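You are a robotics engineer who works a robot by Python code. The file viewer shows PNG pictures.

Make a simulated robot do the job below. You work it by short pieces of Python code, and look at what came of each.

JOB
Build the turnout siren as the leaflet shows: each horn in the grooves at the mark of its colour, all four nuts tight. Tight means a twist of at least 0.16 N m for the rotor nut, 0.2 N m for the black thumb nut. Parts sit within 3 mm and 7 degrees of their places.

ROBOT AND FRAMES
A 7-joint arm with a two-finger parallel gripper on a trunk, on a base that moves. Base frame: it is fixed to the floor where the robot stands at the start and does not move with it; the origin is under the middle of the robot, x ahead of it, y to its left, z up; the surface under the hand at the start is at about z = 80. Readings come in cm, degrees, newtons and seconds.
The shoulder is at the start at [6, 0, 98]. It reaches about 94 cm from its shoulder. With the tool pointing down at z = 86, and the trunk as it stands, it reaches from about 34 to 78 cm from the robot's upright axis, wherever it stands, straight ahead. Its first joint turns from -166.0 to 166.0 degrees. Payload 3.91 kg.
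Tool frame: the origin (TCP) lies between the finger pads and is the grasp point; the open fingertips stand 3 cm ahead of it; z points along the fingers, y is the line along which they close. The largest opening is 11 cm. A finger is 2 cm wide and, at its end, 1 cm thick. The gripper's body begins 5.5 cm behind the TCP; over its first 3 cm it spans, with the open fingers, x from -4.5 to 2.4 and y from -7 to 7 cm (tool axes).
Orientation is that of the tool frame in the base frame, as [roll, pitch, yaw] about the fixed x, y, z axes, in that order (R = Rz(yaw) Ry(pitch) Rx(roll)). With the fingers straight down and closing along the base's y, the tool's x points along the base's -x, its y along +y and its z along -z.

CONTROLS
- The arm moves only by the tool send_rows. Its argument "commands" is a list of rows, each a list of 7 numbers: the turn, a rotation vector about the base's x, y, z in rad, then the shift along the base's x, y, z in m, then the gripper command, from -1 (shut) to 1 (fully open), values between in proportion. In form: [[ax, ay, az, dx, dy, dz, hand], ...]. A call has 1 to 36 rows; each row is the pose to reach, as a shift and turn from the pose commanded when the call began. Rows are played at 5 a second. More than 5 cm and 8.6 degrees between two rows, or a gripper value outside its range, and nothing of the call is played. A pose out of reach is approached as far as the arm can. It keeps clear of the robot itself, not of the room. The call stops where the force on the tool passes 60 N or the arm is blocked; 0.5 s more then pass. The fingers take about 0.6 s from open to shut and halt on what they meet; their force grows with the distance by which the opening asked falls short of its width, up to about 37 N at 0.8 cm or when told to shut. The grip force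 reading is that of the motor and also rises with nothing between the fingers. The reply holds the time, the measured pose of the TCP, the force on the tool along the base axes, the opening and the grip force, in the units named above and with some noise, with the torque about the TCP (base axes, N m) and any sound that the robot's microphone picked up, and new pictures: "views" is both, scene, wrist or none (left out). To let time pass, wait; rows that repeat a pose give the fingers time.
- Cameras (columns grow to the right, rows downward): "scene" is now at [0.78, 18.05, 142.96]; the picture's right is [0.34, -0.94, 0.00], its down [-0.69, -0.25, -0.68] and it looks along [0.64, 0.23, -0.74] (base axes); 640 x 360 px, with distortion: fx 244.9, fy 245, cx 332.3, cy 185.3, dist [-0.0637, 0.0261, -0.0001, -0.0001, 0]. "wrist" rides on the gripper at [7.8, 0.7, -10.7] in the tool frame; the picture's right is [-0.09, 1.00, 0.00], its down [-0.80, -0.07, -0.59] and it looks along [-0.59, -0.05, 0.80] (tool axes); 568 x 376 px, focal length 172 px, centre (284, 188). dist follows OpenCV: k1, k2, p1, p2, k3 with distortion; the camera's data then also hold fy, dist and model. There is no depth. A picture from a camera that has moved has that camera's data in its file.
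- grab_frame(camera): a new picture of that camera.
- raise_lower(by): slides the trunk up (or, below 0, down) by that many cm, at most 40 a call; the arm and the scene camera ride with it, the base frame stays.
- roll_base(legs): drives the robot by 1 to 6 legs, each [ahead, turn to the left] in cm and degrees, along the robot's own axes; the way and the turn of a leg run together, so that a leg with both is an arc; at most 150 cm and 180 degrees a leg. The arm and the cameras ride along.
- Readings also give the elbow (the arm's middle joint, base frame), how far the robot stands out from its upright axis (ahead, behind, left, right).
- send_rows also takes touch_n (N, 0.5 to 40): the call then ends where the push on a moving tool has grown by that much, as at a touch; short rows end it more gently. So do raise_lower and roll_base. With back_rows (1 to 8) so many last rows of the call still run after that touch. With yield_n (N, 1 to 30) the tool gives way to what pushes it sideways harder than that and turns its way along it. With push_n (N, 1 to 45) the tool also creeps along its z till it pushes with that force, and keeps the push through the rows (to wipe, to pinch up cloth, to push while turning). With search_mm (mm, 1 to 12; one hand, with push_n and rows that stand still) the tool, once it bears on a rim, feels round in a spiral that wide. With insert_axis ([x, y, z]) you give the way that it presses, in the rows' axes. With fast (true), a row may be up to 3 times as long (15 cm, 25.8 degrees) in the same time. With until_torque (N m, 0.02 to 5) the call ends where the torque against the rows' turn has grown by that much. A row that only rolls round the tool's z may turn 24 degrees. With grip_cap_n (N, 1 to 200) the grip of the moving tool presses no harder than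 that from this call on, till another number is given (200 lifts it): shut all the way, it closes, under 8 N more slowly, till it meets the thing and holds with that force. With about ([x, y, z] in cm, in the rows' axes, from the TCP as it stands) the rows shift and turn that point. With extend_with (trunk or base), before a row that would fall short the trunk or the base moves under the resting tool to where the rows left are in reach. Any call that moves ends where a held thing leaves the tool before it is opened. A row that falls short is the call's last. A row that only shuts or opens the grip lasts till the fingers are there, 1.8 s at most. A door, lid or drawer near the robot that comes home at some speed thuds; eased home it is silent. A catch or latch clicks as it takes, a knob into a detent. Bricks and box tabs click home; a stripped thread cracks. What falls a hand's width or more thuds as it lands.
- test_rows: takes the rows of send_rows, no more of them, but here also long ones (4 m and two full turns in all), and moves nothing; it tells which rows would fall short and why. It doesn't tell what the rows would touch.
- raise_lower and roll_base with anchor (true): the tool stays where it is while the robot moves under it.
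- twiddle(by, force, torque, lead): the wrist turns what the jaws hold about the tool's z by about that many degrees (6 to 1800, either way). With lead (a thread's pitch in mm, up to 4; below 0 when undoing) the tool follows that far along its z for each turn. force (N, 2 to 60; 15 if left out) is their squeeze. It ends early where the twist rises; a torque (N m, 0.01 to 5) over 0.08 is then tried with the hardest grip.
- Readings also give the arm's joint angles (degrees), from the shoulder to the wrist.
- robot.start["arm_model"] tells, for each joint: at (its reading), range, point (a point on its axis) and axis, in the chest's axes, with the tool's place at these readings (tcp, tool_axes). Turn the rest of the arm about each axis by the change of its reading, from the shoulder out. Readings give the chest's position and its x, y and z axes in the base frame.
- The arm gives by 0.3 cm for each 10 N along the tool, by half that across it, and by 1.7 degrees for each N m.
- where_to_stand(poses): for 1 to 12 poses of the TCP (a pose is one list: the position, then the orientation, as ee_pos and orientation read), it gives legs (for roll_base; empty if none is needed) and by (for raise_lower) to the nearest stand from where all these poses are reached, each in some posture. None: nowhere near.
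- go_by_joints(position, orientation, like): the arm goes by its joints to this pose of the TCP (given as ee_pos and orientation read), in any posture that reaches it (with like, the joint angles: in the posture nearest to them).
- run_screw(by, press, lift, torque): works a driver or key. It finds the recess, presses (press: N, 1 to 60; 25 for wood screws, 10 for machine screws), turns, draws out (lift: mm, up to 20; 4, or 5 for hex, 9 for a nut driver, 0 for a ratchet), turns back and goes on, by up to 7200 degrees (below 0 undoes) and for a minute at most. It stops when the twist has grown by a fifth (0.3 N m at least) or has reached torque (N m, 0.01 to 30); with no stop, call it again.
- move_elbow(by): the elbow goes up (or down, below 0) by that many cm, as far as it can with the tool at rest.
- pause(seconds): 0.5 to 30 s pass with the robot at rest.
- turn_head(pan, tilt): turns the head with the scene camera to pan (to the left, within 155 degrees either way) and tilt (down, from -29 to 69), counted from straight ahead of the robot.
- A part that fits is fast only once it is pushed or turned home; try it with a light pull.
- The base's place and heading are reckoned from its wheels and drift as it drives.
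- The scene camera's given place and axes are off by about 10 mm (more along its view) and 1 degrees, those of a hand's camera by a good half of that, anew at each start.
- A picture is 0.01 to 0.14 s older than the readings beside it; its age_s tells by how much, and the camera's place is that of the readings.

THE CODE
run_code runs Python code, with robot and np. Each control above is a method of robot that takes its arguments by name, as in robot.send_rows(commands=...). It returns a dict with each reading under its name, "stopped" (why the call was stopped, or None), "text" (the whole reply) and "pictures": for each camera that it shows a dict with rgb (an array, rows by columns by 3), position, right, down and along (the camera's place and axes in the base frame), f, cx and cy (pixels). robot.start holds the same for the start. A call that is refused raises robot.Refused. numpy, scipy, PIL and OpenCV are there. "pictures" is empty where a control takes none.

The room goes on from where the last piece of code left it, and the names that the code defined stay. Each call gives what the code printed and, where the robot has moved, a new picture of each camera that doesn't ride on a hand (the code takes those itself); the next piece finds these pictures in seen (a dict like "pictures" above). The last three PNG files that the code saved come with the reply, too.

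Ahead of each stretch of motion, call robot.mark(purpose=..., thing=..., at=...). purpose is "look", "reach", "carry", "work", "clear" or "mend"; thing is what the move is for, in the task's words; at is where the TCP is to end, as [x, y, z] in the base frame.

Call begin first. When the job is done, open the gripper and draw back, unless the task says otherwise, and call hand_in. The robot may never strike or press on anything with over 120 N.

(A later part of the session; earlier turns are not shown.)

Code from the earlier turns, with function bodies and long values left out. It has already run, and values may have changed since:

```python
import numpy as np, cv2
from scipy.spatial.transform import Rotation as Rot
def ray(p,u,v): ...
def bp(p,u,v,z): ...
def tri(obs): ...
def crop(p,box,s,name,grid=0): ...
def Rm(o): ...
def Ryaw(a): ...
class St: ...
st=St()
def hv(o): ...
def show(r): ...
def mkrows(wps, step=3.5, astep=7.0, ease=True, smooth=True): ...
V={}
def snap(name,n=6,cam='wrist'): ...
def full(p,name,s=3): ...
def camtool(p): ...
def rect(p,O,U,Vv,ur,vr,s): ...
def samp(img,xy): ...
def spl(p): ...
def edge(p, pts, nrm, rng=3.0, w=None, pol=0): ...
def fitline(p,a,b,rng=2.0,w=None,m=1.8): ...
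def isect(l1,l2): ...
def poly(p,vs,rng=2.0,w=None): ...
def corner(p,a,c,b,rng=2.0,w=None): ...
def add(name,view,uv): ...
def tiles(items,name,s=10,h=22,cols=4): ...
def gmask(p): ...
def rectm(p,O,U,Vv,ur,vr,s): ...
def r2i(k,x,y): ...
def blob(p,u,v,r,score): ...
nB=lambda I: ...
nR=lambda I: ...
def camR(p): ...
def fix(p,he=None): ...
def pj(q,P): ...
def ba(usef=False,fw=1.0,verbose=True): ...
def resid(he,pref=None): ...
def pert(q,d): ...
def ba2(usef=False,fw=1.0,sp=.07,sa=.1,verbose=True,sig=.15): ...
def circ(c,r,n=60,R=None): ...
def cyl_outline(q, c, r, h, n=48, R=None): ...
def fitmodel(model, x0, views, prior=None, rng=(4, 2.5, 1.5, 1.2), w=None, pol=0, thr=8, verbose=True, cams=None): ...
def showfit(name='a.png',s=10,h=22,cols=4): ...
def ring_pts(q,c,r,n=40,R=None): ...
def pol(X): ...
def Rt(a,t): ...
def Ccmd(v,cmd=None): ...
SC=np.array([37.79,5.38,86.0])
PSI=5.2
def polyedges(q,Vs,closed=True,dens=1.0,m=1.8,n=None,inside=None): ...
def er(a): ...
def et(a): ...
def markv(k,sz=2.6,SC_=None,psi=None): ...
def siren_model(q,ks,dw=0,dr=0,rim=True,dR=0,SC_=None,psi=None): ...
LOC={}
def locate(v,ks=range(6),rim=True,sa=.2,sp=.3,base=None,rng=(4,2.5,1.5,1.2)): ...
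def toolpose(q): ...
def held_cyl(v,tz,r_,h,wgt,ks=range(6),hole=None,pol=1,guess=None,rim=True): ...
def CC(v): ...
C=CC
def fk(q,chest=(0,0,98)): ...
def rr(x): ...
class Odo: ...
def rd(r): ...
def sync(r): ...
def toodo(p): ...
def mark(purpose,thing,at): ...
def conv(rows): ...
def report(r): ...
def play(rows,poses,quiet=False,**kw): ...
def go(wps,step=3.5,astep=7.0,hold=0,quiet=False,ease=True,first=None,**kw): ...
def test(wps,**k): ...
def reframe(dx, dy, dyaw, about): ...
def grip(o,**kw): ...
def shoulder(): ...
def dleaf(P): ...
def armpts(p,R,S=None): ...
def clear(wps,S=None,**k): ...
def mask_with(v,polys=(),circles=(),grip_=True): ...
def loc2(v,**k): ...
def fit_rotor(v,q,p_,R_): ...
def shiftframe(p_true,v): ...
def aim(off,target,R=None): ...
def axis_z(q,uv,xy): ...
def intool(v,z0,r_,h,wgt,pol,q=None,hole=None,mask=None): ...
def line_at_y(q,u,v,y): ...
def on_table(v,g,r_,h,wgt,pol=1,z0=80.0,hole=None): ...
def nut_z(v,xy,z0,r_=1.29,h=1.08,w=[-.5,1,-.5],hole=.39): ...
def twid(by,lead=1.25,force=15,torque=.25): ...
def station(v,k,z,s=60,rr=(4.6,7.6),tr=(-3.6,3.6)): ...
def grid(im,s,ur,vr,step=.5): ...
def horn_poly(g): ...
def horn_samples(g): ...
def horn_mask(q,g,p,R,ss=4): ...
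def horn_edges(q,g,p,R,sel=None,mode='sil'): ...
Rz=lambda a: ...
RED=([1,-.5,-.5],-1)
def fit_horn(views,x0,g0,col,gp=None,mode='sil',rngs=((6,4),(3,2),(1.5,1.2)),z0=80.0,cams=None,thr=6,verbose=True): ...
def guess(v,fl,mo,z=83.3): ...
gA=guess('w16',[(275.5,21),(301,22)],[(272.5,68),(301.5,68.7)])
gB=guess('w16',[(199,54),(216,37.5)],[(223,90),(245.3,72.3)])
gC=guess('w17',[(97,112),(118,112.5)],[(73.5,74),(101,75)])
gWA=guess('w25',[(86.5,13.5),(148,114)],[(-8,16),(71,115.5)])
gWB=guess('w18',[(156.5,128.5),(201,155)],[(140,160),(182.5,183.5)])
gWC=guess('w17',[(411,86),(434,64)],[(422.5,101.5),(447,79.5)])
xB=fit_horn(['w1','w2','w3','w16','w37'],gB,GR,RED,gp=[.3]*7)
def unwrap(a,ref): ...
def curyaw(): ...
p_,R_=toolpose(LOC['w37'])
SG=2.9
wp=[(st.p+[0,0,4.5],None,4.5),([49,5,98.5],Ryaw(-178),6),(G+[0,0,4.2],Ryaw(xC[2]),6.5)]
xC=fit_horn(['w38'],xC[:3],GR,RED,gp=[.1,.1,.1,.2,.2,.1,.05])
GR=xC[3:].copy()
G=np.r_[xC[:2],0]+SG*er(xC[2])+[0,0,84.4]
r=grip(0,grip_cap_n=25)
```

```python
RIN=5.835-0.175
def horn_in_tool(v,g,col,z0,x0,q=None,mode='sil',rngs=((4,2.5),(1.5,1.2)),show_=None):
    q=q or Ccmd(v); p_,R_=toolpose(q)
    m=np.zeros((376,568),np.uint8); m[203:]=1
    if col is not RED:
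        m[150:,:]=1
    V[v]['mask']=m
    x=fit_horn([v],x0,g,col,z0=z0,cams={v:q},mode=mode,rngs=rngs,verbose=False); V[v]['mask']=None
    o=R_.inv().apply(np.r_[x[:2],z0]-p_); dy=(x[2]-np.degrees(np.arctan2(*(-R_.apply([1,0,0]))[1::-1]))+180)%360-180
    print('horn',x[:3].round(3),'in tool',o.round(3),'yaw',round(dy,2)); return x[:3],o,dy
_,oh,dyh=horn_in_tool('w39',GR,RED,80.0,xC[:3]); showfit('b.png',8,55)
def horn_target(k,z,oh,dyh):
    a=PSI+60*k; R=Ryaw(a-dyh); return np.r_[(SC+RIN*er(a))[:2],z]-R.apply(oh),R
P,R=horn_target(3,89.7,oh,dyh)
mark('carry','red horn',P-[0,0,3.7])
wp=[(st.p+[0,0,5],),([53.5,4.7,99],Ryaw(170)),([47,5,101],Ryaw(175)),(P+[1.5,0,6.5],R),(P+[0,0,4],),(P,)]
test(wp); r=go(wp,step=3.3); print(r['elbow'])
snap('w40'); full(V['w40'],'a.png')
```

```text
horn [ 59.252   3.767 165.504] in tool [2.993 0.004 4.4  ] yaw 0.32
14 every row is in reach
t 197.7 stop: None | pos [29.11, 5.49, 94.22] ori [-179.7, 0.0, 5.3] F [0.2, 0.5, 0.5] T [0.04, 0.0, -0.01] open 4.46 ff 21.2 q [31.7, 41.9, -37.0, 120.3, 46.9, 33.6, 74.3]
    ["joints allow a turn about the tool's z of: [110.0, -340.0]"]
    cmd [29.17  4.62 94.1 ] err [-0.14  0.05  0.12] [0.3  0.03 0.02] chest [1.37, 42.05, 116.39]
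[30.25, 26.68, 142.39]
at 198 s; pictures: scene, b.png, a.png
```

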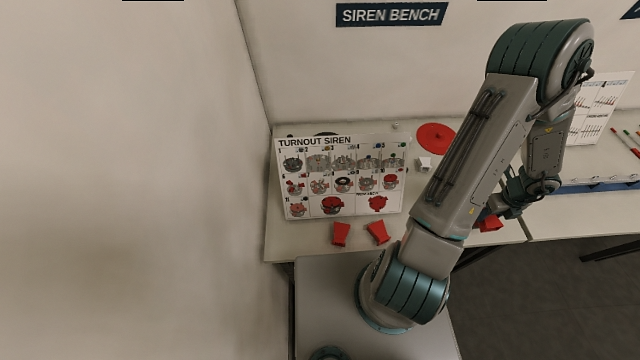

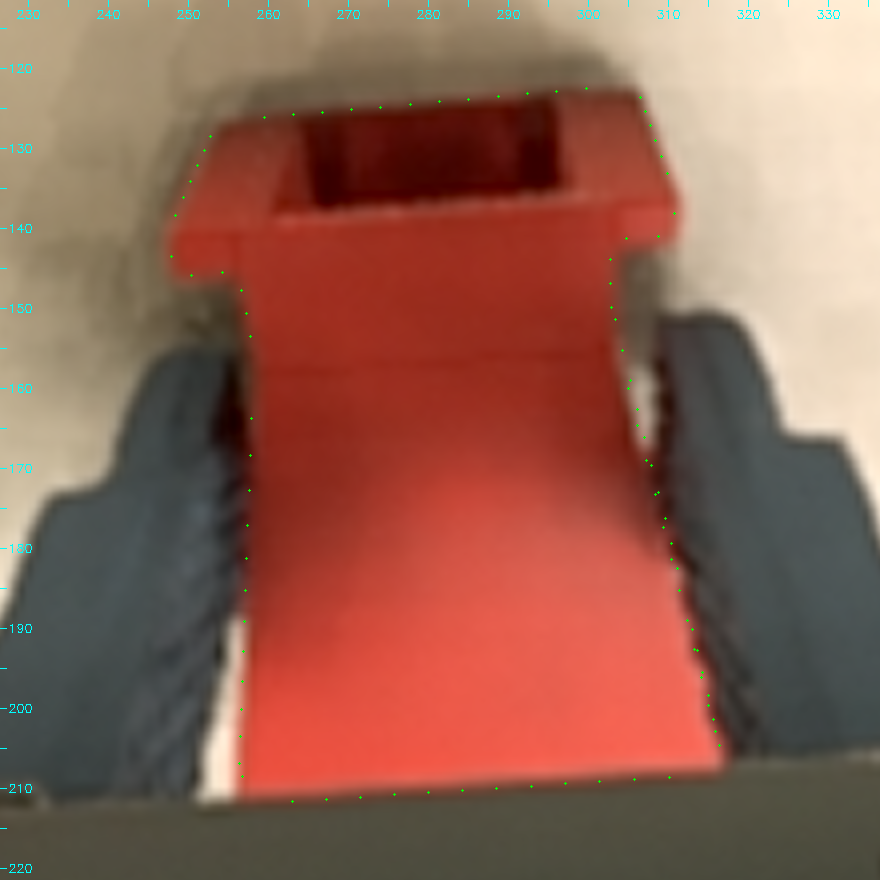

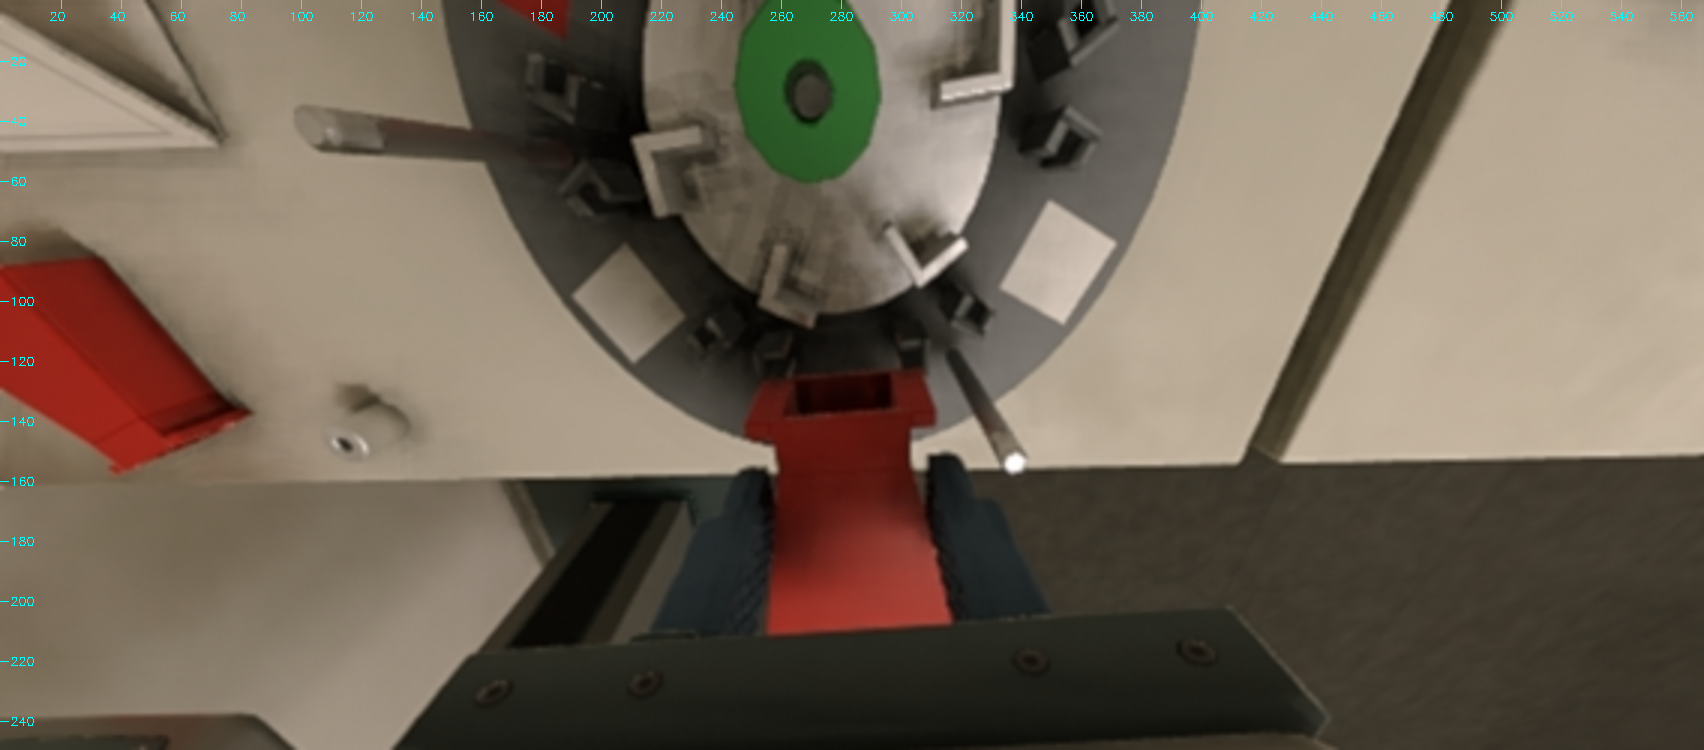

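```python
def horn_check(v,k,g,col,oh,dyh,ks,polys=(),mode='sil',rim=True):
    q0=Ccmd(v); p0,R0=V[v]['cmd']
    m,_=horn_mask(q0,g,p0+R0.apply(oh),Rz(np.degrees(np.arctan2(*(-R0.apply([1,0,0]))[1::-1]))+dyh),ss=1)
    mask_with(v,polys=polys); V[v]['mask']|=cv2.dilate(m,np.ones((7,7),np.uint8))
    q,p_,R_=loc2(v,ks=ks,rim=rim); fl=fitmodel.last[v]
    h=p_+R_.apply(oh); a=PSI+60*k
    x,o,dy=horn_in_tool(v,g,col,h[2],np.r_[h[:2],np.degrees(np.arctan2(*(-R_.apply([1,0,0]))[1::-1]))+dyh],q=q,mode=mode)
    d=np.r_[x[:2],0]-np.r_[SC[:2],0]; res=np.array([d@er(a)-RIN,d@et(a),(x[2]-a+180)%360-180]); print('radial, tangential, yaw error',res.round(3),'bottom z',h[2].round(2))
    posts=np.vstack([pj(q,[np.r_[SC[:2],88.8]+rr_*er(a)+s*tt*et(a) for rr_,tt in[(5.27,2.7),(6.4,2.7),(5.27,1.78),(6.4,1.85),(5.58,2.38),(6.1,2.38)]]) for s in(1,-1)])
    tiles([(V[v],(283,128),np.vstack([fitmodel.last[v],posts,fl]))],'b.png',8,70)
    return res,p_,R_,o,dy
V['w39']['mask']=None
m=np.zeros((376,568),np.uint8); m[165:]=1; V['w39']['mask']=m
xx=fit_horn(['w39'],[59.25,3.77,165.5],GR,RED,gp=[.1,.1,.1,.2,.001,.001,.1],cams={'w39':Ccmd('w39')},rngs=((2,1.5),(1.2,1.2)))
GR=np.array([2.28,.42,1.71,1.45,7.05,2.93,3.33]); RIN=5.835-.21
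res,p_,R_,oh2,dy2=horn_check('w40',3,GR,RED,oh,dyh,ks=[2,4])
```

```text
fit [ 59.241   3.744 164.824   2.283   0.412   1.719   1.457   7.084   2.932   3.44 ] 
  sd [0.015 0.011 0.325 0.012 0.032 0.015 0.14  0.001 0.001 0.074] n 39 med 0.08
fit [ 0.072  0.055  0.079 -0.121  0.038  0.049  0.035 -0.05  -0.017] 
  sd [0.147 0.146 0.044 0.05  0.059 0.017 0.008 0.05  0.009] n 101 med 0.05
w40 tool - cmd [-0.13  0.04  0.06] [0.07 0.05 0.08]
horn [  32.061    4.903 -175.047] in tool [3.035 0.024 4.4  ] yaw -0.0
radial, tangential, yaw error [ 0.123 -0.044 -0.247] bottom z 89.75
at 198 s; pictures: b.png
```

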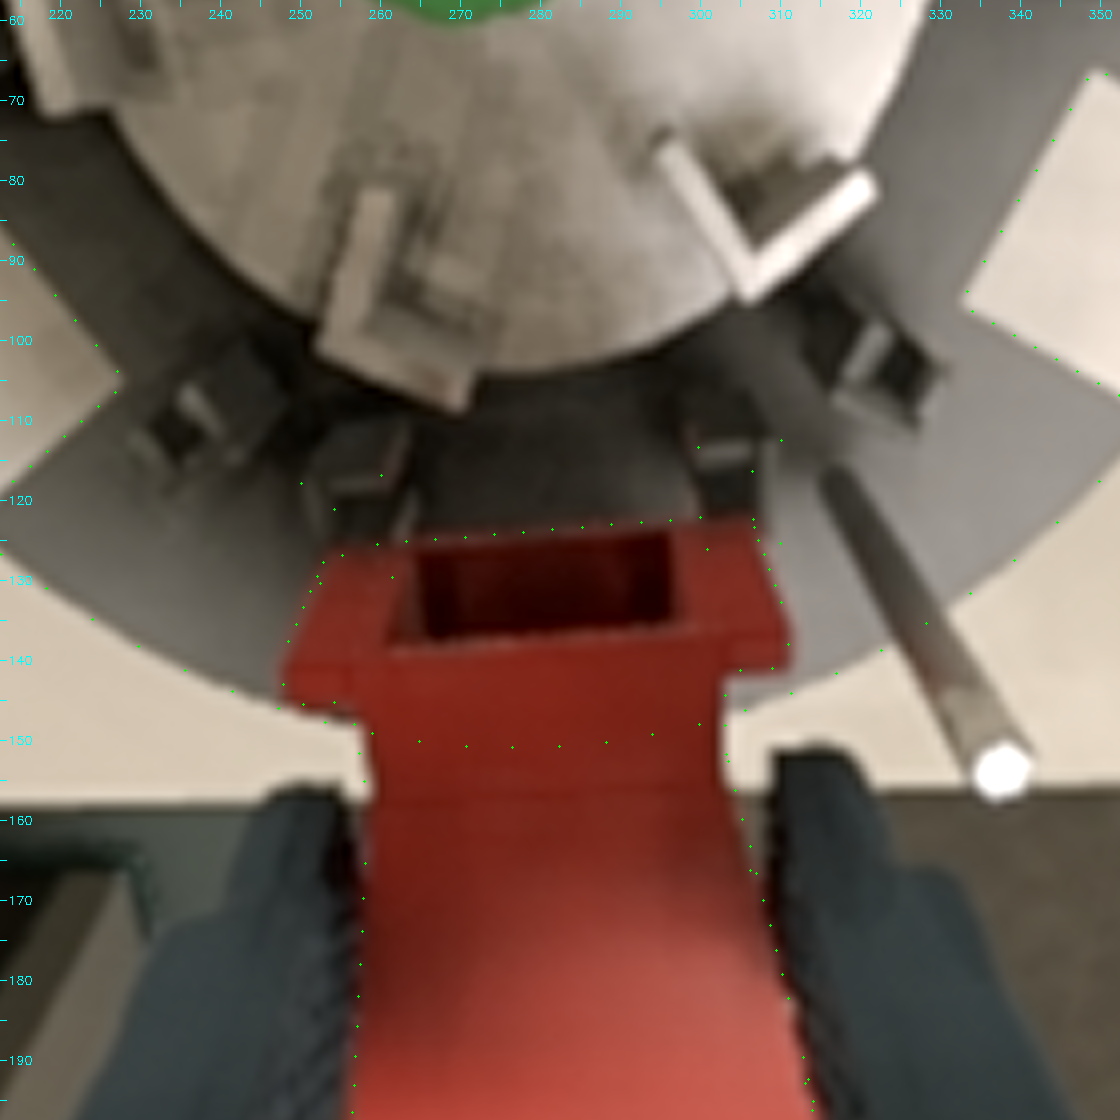

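```python
def horn_insert(k,res,zb,gain=.85,depth=None,touch=6):
    a=PSI+60*k; Rn=Rz(-res[2])*st.R
    corr=-gain*(res[0]*er(a)+res[1]*et(a))+np.radians(-res[2])*SG*et(a)
    p1=st.p+corr-[0,0,min(.4,max(zb-89.1,0))]
    return go([(p1,Rn),(np.r_[p1[:2],st.p[2]-(zb-85.75 if depth is None else depth)],)],step=0.3,ease=False,touch_n=touch)
r=horn_insert(3,res,89.75)
snap('w41'); res,p_,R_,_,_=horn_check('w41',3,GR,RED,oh2,dy2,ks=[2,4])
```

```text
t 201.1 stop: stopped in row 14: the force on the tool changed by as much as was asked; the commanded pose now lies on the row's line, as far along as the tool got | pos [29.26, 5.26, 90.56] ori [-179.7, 0.0, 5.3] F [0.0, 0.8, 1.6] T [0.03, 0.0, 0.04] open 4.46 ff 21.7 q [35.0, 45.9, -32.4, 119.4, 51.1, 29.9, 71.0]
    ["joints allow a turn about the tool's z of: [120.0, -350.0]", "stopped in row 14: the force on the tool changed by as much as was asked; the commanded pose now lies on the row's line, as far along as the tool got"]
    cmd [29.28  4.58 90.56] err [-0.1  -0.14  0.  ] [ 0.3   0.03 -0.23] chest [1.35, 42.05, 116.37]
fit [ 0.076  0.041 -0.157 -0.011  0.003  0.027  0.033 -0.05  -0.011] 
  sd [0.119 0.117 0.041 0.033 0.043 0.012 0.007 0.05  0.008] n 99 med 0.06
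w41 tool - cmd [-0.02  0.04  0.03] [ 0.08  0.04 -0.16]
horn [  32.198    4.898 -174.515] in tool [ 2.953 -0.022  4.4  ] yaw 0.52
radial, tangential, yaw error [-0.012 -0.027  0.285] bottom z 86.19
at 201 s; pictures: scene, b.png
```

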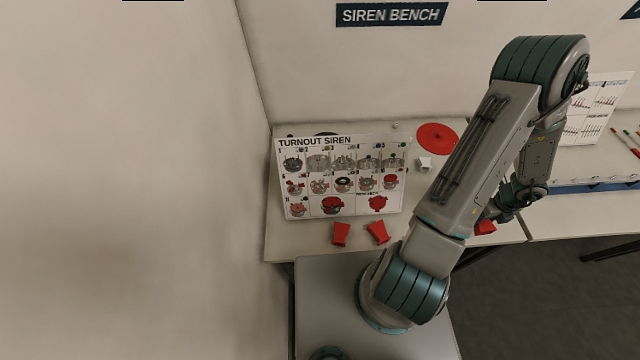

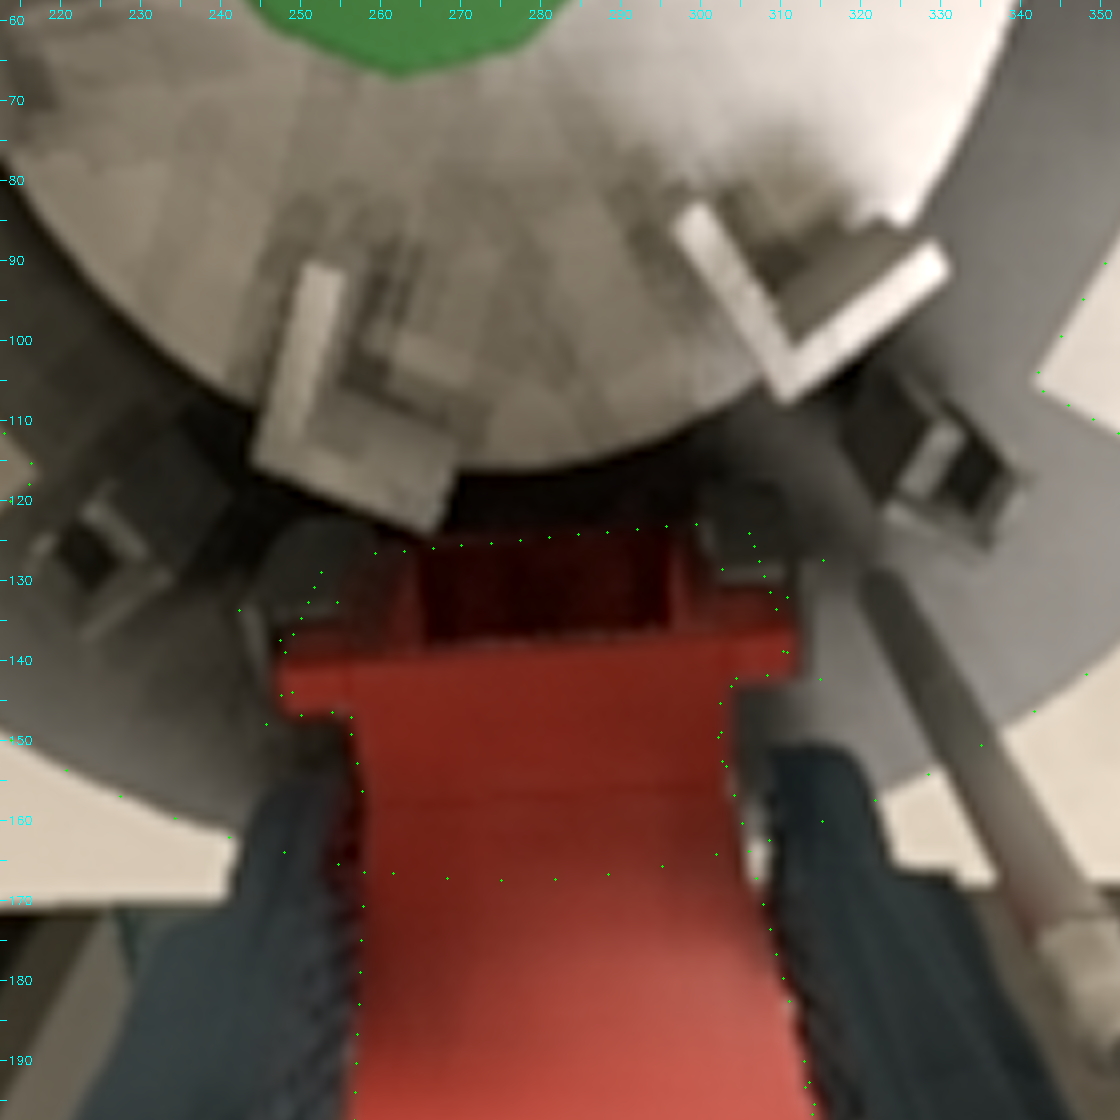

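```python
shiftframe(p_,'w41')
mark('clear','red horn',st.p+[0,0,9])
r=grip(5.5)
r=go([(st.p+[0,0,4.2],),(st.p+[0,0.5,9],Ryaw(-172),6)],step=2.5)
snap('w42'); full(V['w42'],'a.png')
def roll(legs):
    r0=st.last; r=robot.roll_base(legs=legs); st.last=r; show(r); print(r0['robot x, y, heading'],'->',r['robot x, y, heading'])
    z=st.p[2]; sync(r); st.p[2]=z; st.R=Ryaw(curyaw()); return r
GA=np.r_[gA[:2],0]+SG*er(gA[2])+[0,0,84.4]
mark('reach','red horn',GA)
r=roll([[-6,0]]); print(shoulder())
wp=[([26,25,100],Ryaw(-100)),([28.5,47,96],Ryaw(-25)),(GA+[0,0,4.2],Ryaw(gA[2]),6.5)]
clear(wp+[(GA,)],astep=8); test(wp+[(GA,)],astep=8)
```

```text
t 201.7 stop: None | pos [29.26, 5.25, 90.55] ori [-179.7, 0.0, 5.3] F [0.3, -0.6, -0.9] T [-0.03, 0.04, 0.04] open 5.46 ff 0.1 q [35.0, 45.9, -32.4, 119.4, 51.1, 29.9, 71.0]
    ['mean force: [-0.06, 0.17, 0.24]', "joints allow a turn about the tool's z of: [120.0, -350.0]"]
    cmd [29.26  4.62 90.59] err [-0.1  -0.15 -0.04] [ 0.3   0.03 -0.23] chest [1.36, 42.05, 116.38]
t 203.2 stop: None | pos [29.29, 5.83, 99.74] ori [-179.9, -0.1, 8.2] F [0.8, -1.0, 0.3] T [0.04, -0.02, 0.01] open 5.95 ff 0.1 q [26.3, 35.4, -43.2, 120.7, 39.5, 38.9, 77.8]
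    ["joints allow a turn about the tool's z of: [120.0, -340.0]"]
    cmd [29.26  5.12 99.59] err [-0.06 -0.07  0.15] [ 0.11 -0.09 -0.2 ] chest [1.37, 42.04, 116.38]
t 204.6 stop: None | pos [23.35, 5.53, 99.64] ori [-179.9, -0.1, 8.2] F [0.9, -1.1, 1.0] T [0.02, 0.02, -0.02] open 5.95 ff 0.1 q [26.3, 35.5, -43.1, 120.6, 39.5, 39.0, 77.8]
[1.45, 42.15, 2.7] -> [-4.8, 41.68, 2.7]
[  1.51376254  41.37036532 116.1482    ]
24 rows; reach 26.2 41.8 {'leaflet': (6.9, 'hand', [29.0, 51.0, 84.0]), 'leftwall': (19.4, 'elbow', [29.0, 51.0, 84.0]), 'backwall': (47.6, 'fore', [29.0, 51.0, 84.0])}
24 would fall short: row 12, 13, 14, 15, 16, 17, 18, 19, 20, 21, 22, 23 (row 12: joint 4 at its end (1 is at the shoulder); short by 0.7 cm and 2.0 degrees; another posture of the arm reaches the last pose; with extend_with the robot looks for a place from which the rows are in reach)
at 205 s; pictures: scene, a.png
```

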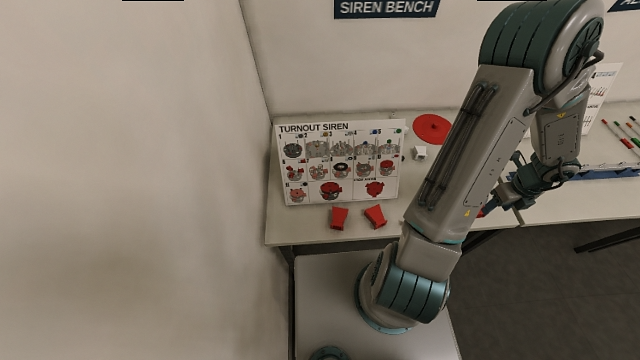

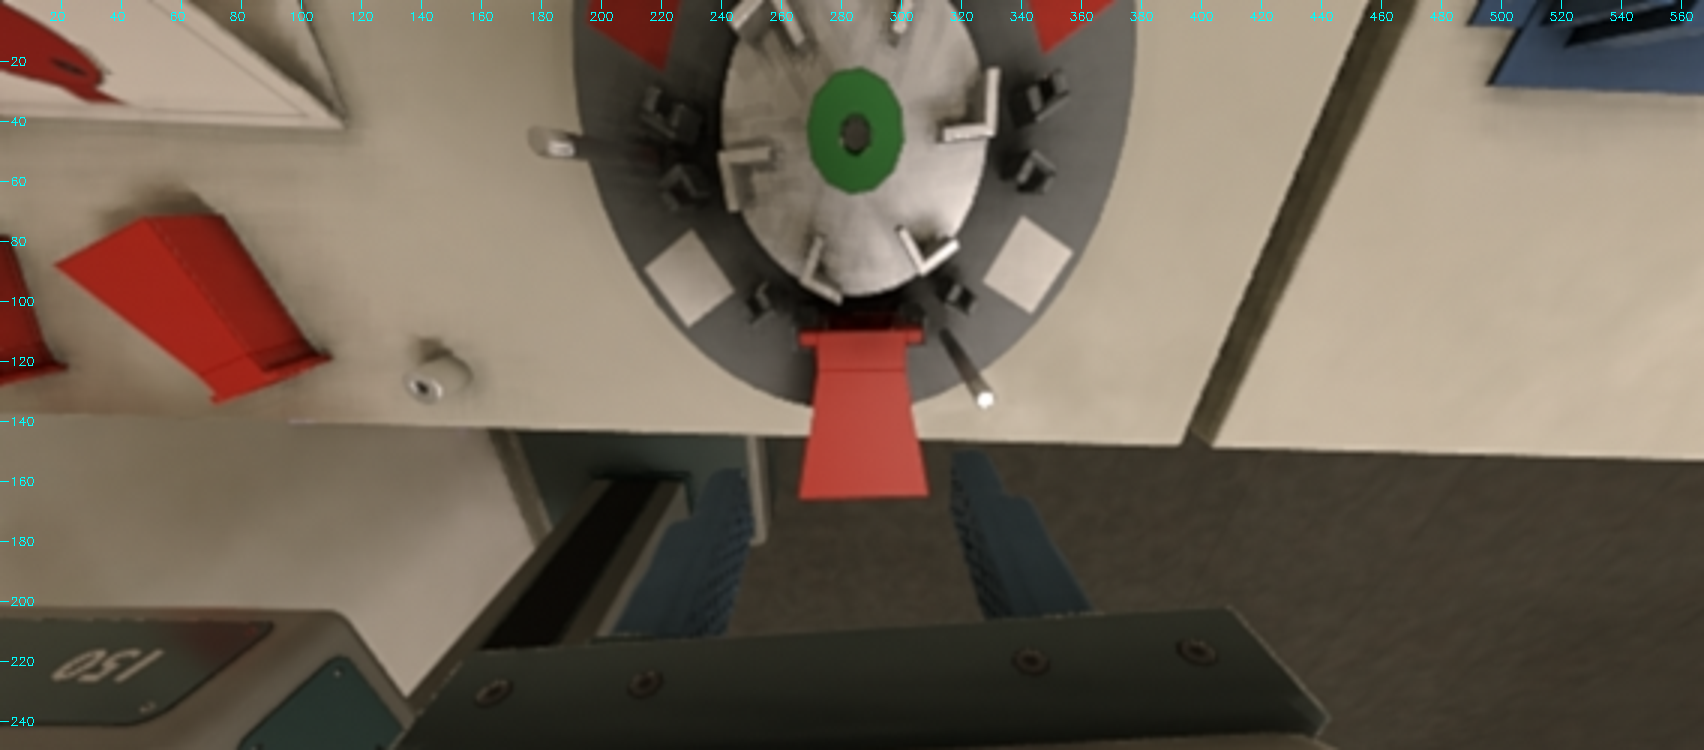

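```python
q=Ccmd('w42')
for xx in(17,18,19,20):
    rr_=ray(q,112,204); print(xx,(q['position']+rr_*(xx-q['position'][0])/rr_[0]).round(1))
wp=[([30,23,99.5],Ryaw(-110)),([33,40,96],Ryaw(-45)),(GA+[1.2,-1,7.2],Ryaw(gA[2]-4),6.5),(GA+[0,0,4.2],Ryaw(gA[2]),6.5)]
clear(wp+[(GA,)],astep=8); rt=test(wp+[(GA,)],astep=8)
if 'every row' in rt['text']:
    r=go(wp,astep=8); print(r['elbow']); snap('w43'); full(V['w43'],'a.png')
```

```text
17 [17.  31.3 90.1]
18 [18.  30.  91.2]
19 [19.  28.7 92.2]
20 [20.  27.4 93.2]
23 rows; reach 30.2 41.9 {'leaflet': (6.9, 'hand', [29.0, 51.0, 84.0]), 'leftwall': (19.4, 'elbow', [29.0, 51.0, 84.0]), 'backwall': (45.4, 'hand', [33.0, 39.0, 96.0])}
23 every row is in reach
t 209.4 stop: None | pos [28.62, 52.33, 88.66] ori [179.9, -0.3, 167.0] F [0.2, 0.0, 0.2] T [-0.03, -0.03, -0.01] open 6.46 ff 0.1 q [-17.5, 37.2, 0.4, 143.6, 8.6, -0.6, 24.8]
    ["joints allow a turn about the tool's z of: [230.0, -290.0]"]
    cmd [29.08 51.49 88.6 ] err [-0.23  0.07  0.06] [0.17 0.27 0.24] chest [-4.66, 41.7, 116.16]
[25.85, 50.91, 144.28]
at 209 s; pictures: scene, a.png
```

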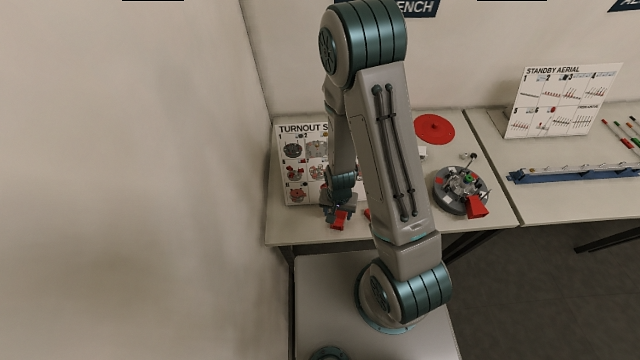

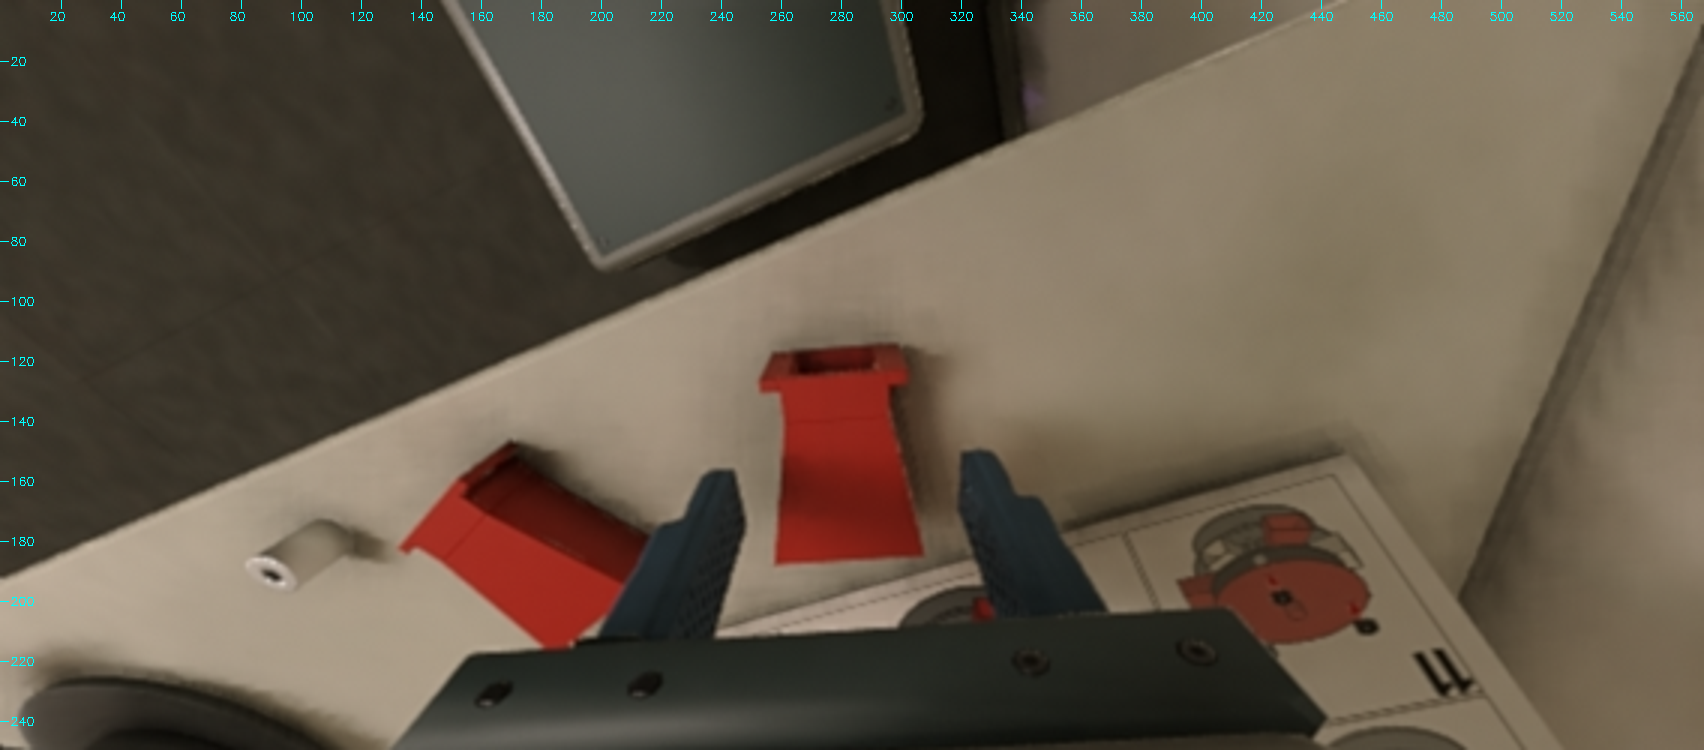

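```python
def horn_grab(v,g0,g,col,sg=SG,mode='sil',open_=6.0,zg=84.4,lean=0):
    x=fit_horn([v],g0,g,col,mode=mode,cams={v:Ccmd(v)}); showfit('a.png',9,48)
    G=np.r_[x[:2],0]+sg*er(x[2])+[0,0,zg]
    r=go([(G+[0,0,2.4],Ryaw(x[2]),open_),(G,)],step=1.0,touch_n=6)
    assert not r['stopped']
    r=grip(0,grip_cap_n=25); return x
xA=horn_grab('w43',gA,GR,RED)
snap('w44'); _,oh,dyh=horn_in_tool('w44',GR,RED,80.0,xA[:3])
P,R=horn_target(5,89.7,oh,dyh)
wp=[(st.p+[0.3,0,4],),([33,45,94],),([35,28,100.5],Ryaw(-30)),(P+[-2,4,7],Ryaw(-50)),(P+[0,0,4.5],R),(P,)]
clear(wp); rt=test(wp)
if 'every row' in rt['text'] and 4.2<st.last['opening']<4.7:
    mark('carry','red horn',P-[0,0,3.6]); r=go(wp,step=3.6); snap('w45'); full(V['w45'],'b.png')
```

```text
fit [ 26.367  51.886 -14.683   2.28    0.42    1.71    1.45    7.05    2.929   3.33 ] 
  sd [0.013 0.011 0.152 0.001 0.001 0.001 0.001 0.001 0.001 0.001] n 84 med 0.23
t 211.5 stop: None | pos [28.96, 52.0, 84.57] ori [179.9, -0.4, 165.8] F [-0.4, 0.7, -0.2] T [-0.01, 0.0, 0.0] open 5.99 ff 0.2 q [-15.6, 45.3, 1.6, 141.2, 8.6, -6.4, 24.9]
    ["joints allow a turn about the tool's z of: [230.0, -300.0]"]
    cmd [29.17 51.15 84.4 ] err [0.02 0.07 0.17] [0.2  0.36 0.08] chest [-4.67, 41.72, 116.15]
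t 212.6 stop: None | pos [28.97, 51.98, 84.57] ori [179.9, -0.4, 165.8] F [0.6, -0.6, 0.1] T [0.03, -0.01, 0.05] open 4.47 ff 21.9 q [-15.5, 45.3, 1.7, 141.2, 8.5, -6.4, 24.9]
    ['mean force: [0.1, -0.02, 0.26]', "joints allow a turn about the tool's z of: [230.0, -300.0]"]
    cmd [29.17 51.15 84.4 ] err [0.03 0.05 0.17] [0.2  0.36 0.08] chest [-4.68, 41.74, 116.15]
horn [ 26.197  51.905 -14.335] in tool [ 3.069 -0.024  4.4  ] yaw 0.35
21 rows; reach 30.5 59.8 {'leaflet': (7.6, 'hand', [29.0, 51.0, 86.0]), 'leftwall': (19.8, 'hand', [29.0, 51.0, 86.0]), 'backwall': (35.3, 'hand', [43.0, -2.0, 94.0])}
21 every row is in reach
t 217.1 stop: None | pos [43.15, -0.75, 94.03] ori [-179.7, -0.1, 125.5] F [-0.2, -0.2, -0.1] T [0.01, 0.03, 0.02] open 4.47 ff 21.9 q [41.0, 52.7, -11.1, 82.7, 12.0, 46.0, 0.7]
    ["joints allow a turn about the tool's z of: [200.0, -220.0]"]
    cmd [42.81 -1.72 94.1 ] err [ 0.2   0.09 -0.07] [-0.09  0.3   0.25] chest [-4.67, 41.7, 116.16]
at 217 s; pictures: scene, a.png, b.png
```

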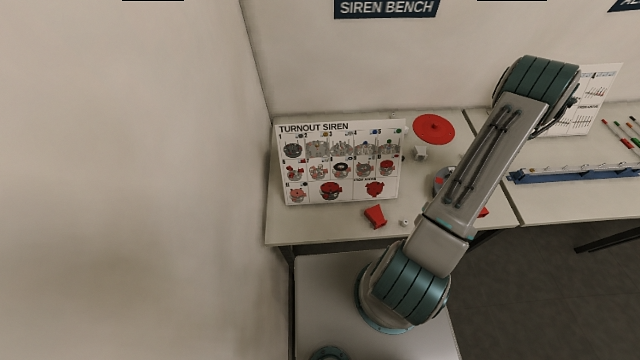

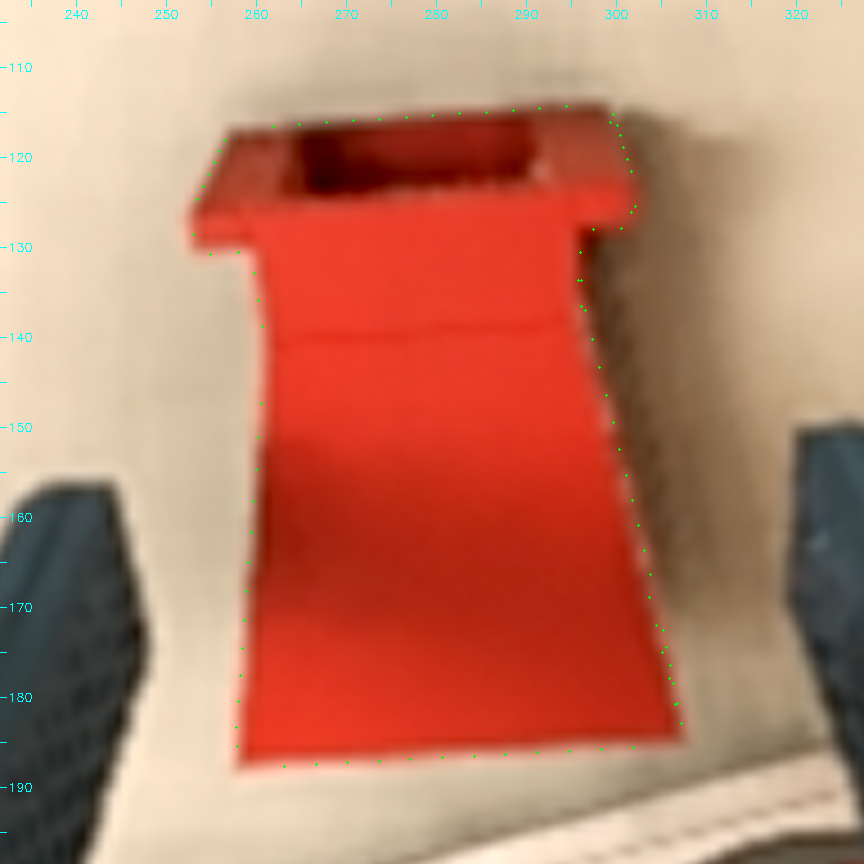

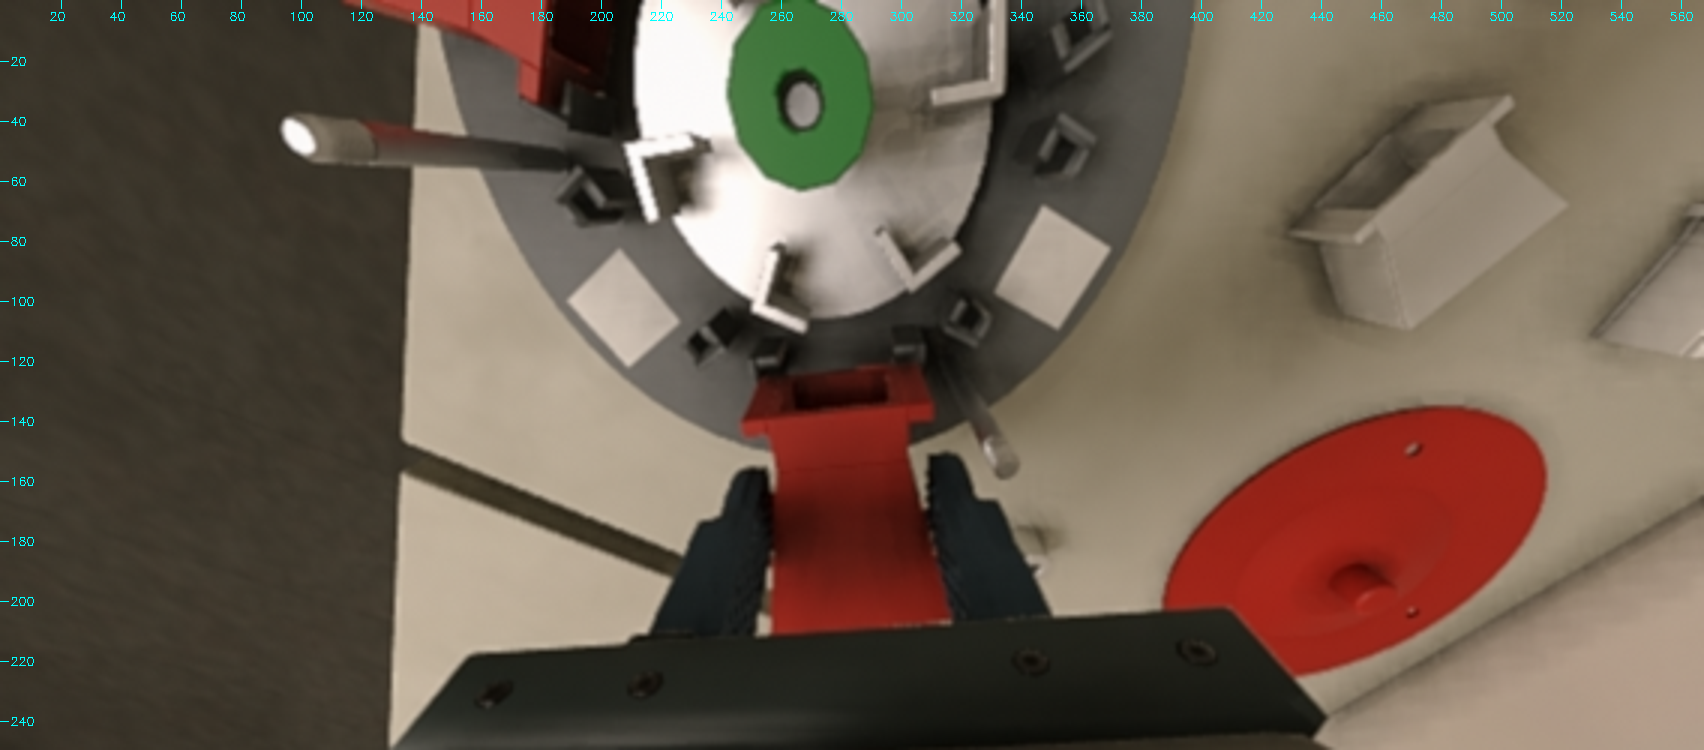

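```python
oh[2]=4.5
res,p_,R_,oh2,dy2=horn_check('w45',5,GR,RED,oh,dyh,ks=[4,0])
```

```text
fit [-0.241  0.443  0.076  0.218  0.164 -0.05   0.035 -0.05  -0.01 ] 
  sd [0.216 0.187 0.051 0.072 0.077 0.018 0.008 0.05  0.01 ] n 103 med 0.06
w45 tool - cmd [ 0.14  0.12 -0.05] [-0.24  0.44  0.08]
horn [ 41.155   0.907 -54.83 ] in tool [3.075 0.004 4.5  ] yaw 0.24
radial, tangential, yaw error [-0.03   0.171 -0.03 ] bottom z 89.55
at 217 s; pictures: b.png
```

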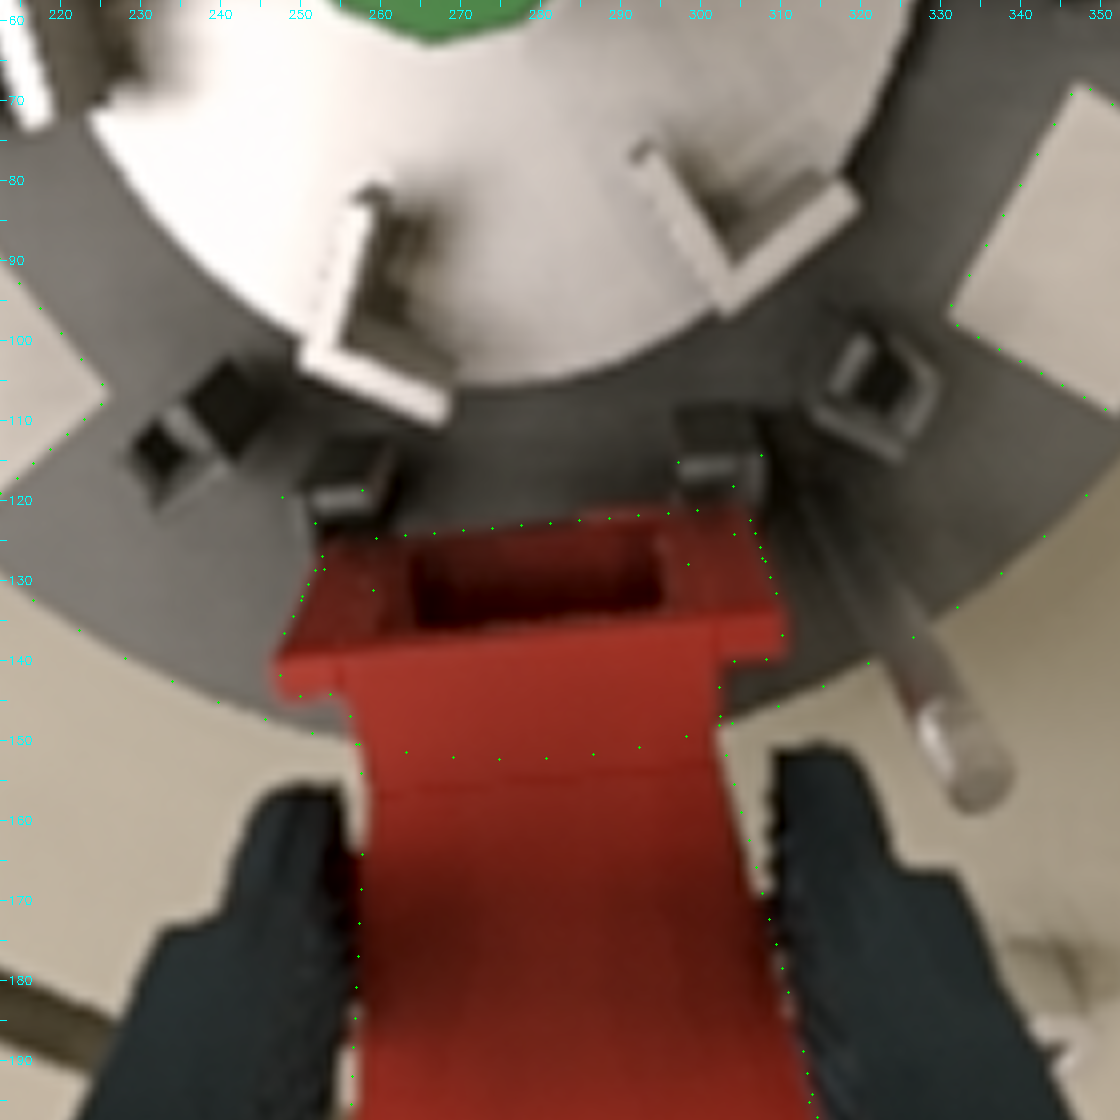

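```python
r=horn_insert(5,res,89.55,gain=.9)
snap('w46'); res,p_,R_,_,_=horn_check('w46',5,GR,RED,oh2,dy2,ks=[4,0])
```

```text
t 218.6 stop: stopped in row 5: the force on the tool changed by as much as was asked; the commanded pose now lies on the row's line, as far along as the tool got | pos [42.87, -1.01, 93.41] ori [-179.7, -0.1, 125.5] F [0.1, 0.1, -0.7] T [0.02, 0.03, -0.03] open 4.43 ff 21.2 q [41.4, 53.3, -11.0, 82.5, 12.1, 45.5, 0.4]
    ["joints allow a turn about the tool's z of: [200.0, -220.0]", "stopped in row 5: the force on the tool changed by as much as was asked; the commanded pose now lies on the row's line, as far along as the tool got"]
    cmd [42.7  -1.83 93.41] err [ 0.03 -0.06  0.  ] [-0.09  0.3   0.22] chest [-4.65, 41.69, 116.15]
fit [-0.242  0.446  0.05   0.128  0.034  0.04   0.034 -0.05  -0.008] 
  sd [0.205 0.176 0.048 0.066 0.071 0.016 0.007 0.05  0.009] n 102 med 0.06
w46 tool - cmd [ 0.05 -0.01  0.04] [-0.24  0.45  0.05]
horn [ 40.886   0.688 -54.753] in tool [ 3.132 -0.037  4.5  ] yaw 0.32
radial, tangential, yaw error [-0.006 -0.175  0.047] bottom z 88.95
at 219 s; pictures: scene, b.png
```

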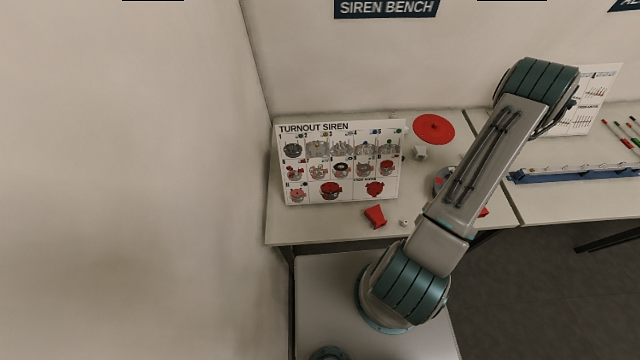

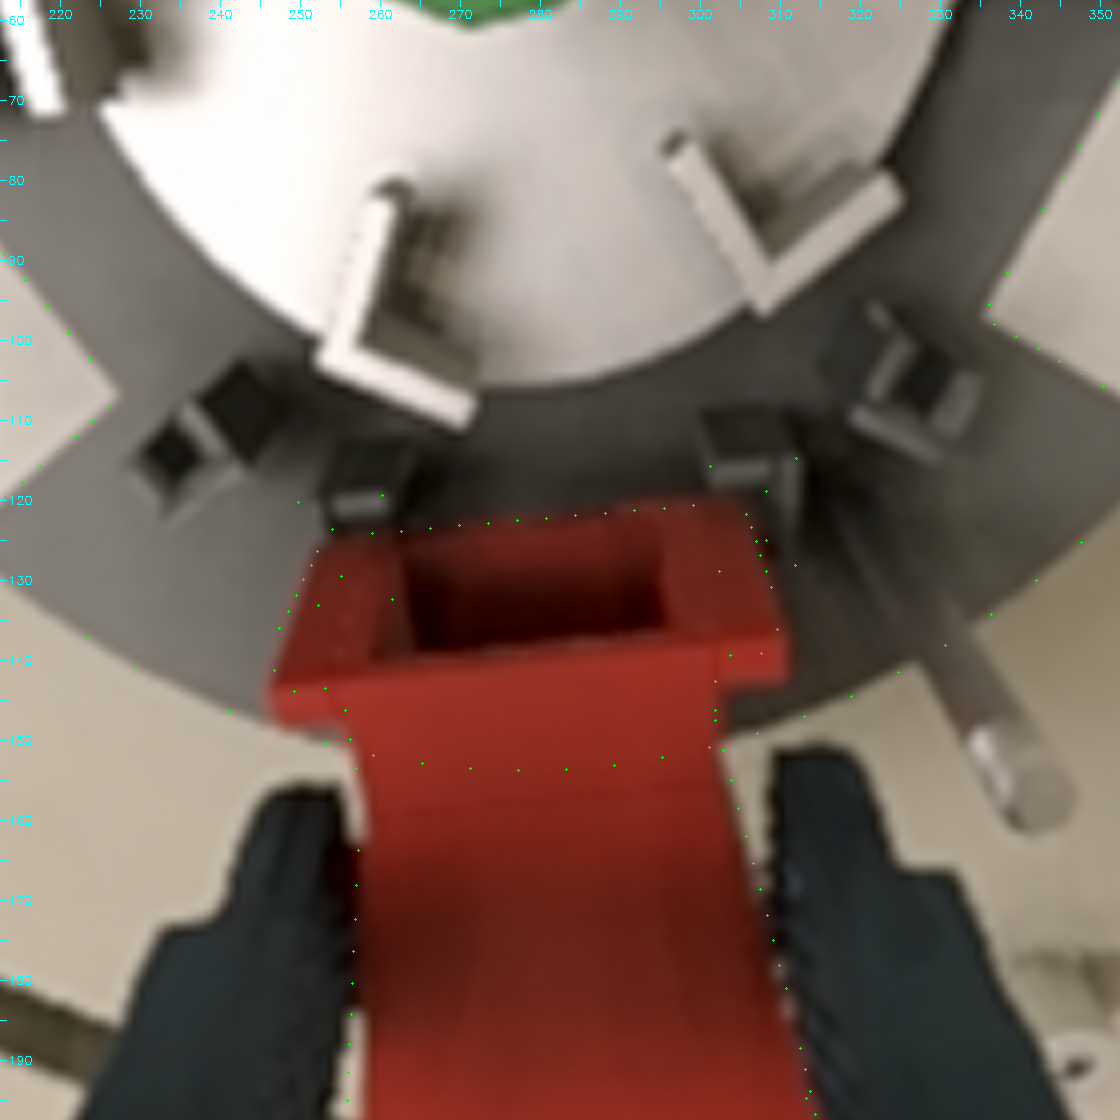

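```python
def horn6(v,g,col,oh,dyh,q=None,mode='sil',pr=(.15,.1,.1,1.0,6,2),x0=None,vmax=203,front=True):
    q=q or LOC[v]; p_,R_=toolpose(q); F=Rm([180,0,180]).inv()     # horn axes in the tool frame when aligned
    piv=np.array([oh[0]+.95,0,2.3])
    def pose(x):
        Rb=R_*F*Rz(dyh); c=p_+R_.apply(oh)+Rb.apply(piv)+Rb.apply(x[:3]); R=Rb*Rot.from_euler('xyz',x[3:],degrees=True); return c-R.apply(piv),R
    m=np.zeros((376,568),np.uint8); m[vmax:]=1; V[v]['mask']=m; x=np.zeros(6) if x0 is None else np.array(x0,float)
    for rg in((5,3),(2,1.5),(1.2,1.2)):
        sel=horn_edges(q,g,*pose(x),mode=mode)
        def mod(x,q,v):
            p,R=pose(x); out=[horn_edges(q,g,p,R,sel)+col]
            if front and mode=='sil':
                for a,b in(((0,2.25,g[6]),(0,1.3,g[6])),((0,-2.25,g[6]),(0,-1.3,g[6]))):
                    out.append(polyedges(q,p+R.apply([a,b]),closed=False,n=4,m=.5,inside=p+R.apply([2,0,g[6]]))+([1,0,0],-1))
            return out
        # priors are centred on zero
        xs=fitmodel(lambda d,q,v:mod(d,q,v),x,[v],prior=pr,rng=rg,cams={v:q},thr=4,verbose=False); x=xs
    V[v]['mask']=None; p,R=pose(x); print('d',x.round(2),'horn',p.round(3),'rpy',R.as_euler('xyz',degrees=True).round(2))
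    return p,R,R_.inv().apply(p-p_),R_.inv()*R
for v in('w40','w41'): horn6(v,GR,RED,np.array([3.0,0,4.42]),0.2)
for v in('w45','w46'): out=horn6(v,GR,RED,oh2,dy2); a=PSI+300; d=out[0]-SC; print('  rad,tan',round(d@er(a)-RIN,3),round(d@et(a),3))
showfit('b.png',10,45)
```

```text
d [-0.03 -0.    0.01  0.4   0.99 -0.34] horn [32.098  4.89  89.814] rpy [   0.33    0.94 -175.18]
d [-0.08  0.02  0.31 -0.31  0.71 -0.41] horn [32.361  4.856 86.526] rpy [  -0.39    0.67 -175.24]
d [-0.02 -0.01  0.07 -0.7   0.29  0.08] horn [41.098  0.907 89.64 ] rpy [ -1.2    0.35 -54.75]
  rad,tan -0.063 0.125
d [ 0.01 -0.04  0.05 -2.12  4.96  0.13] horn [40.746  0.73  89.358] rpy [ -2.62   5.02 -54.74]
  rad,tan -0.121 -0.265
at 219 s; pictures: b.png
```

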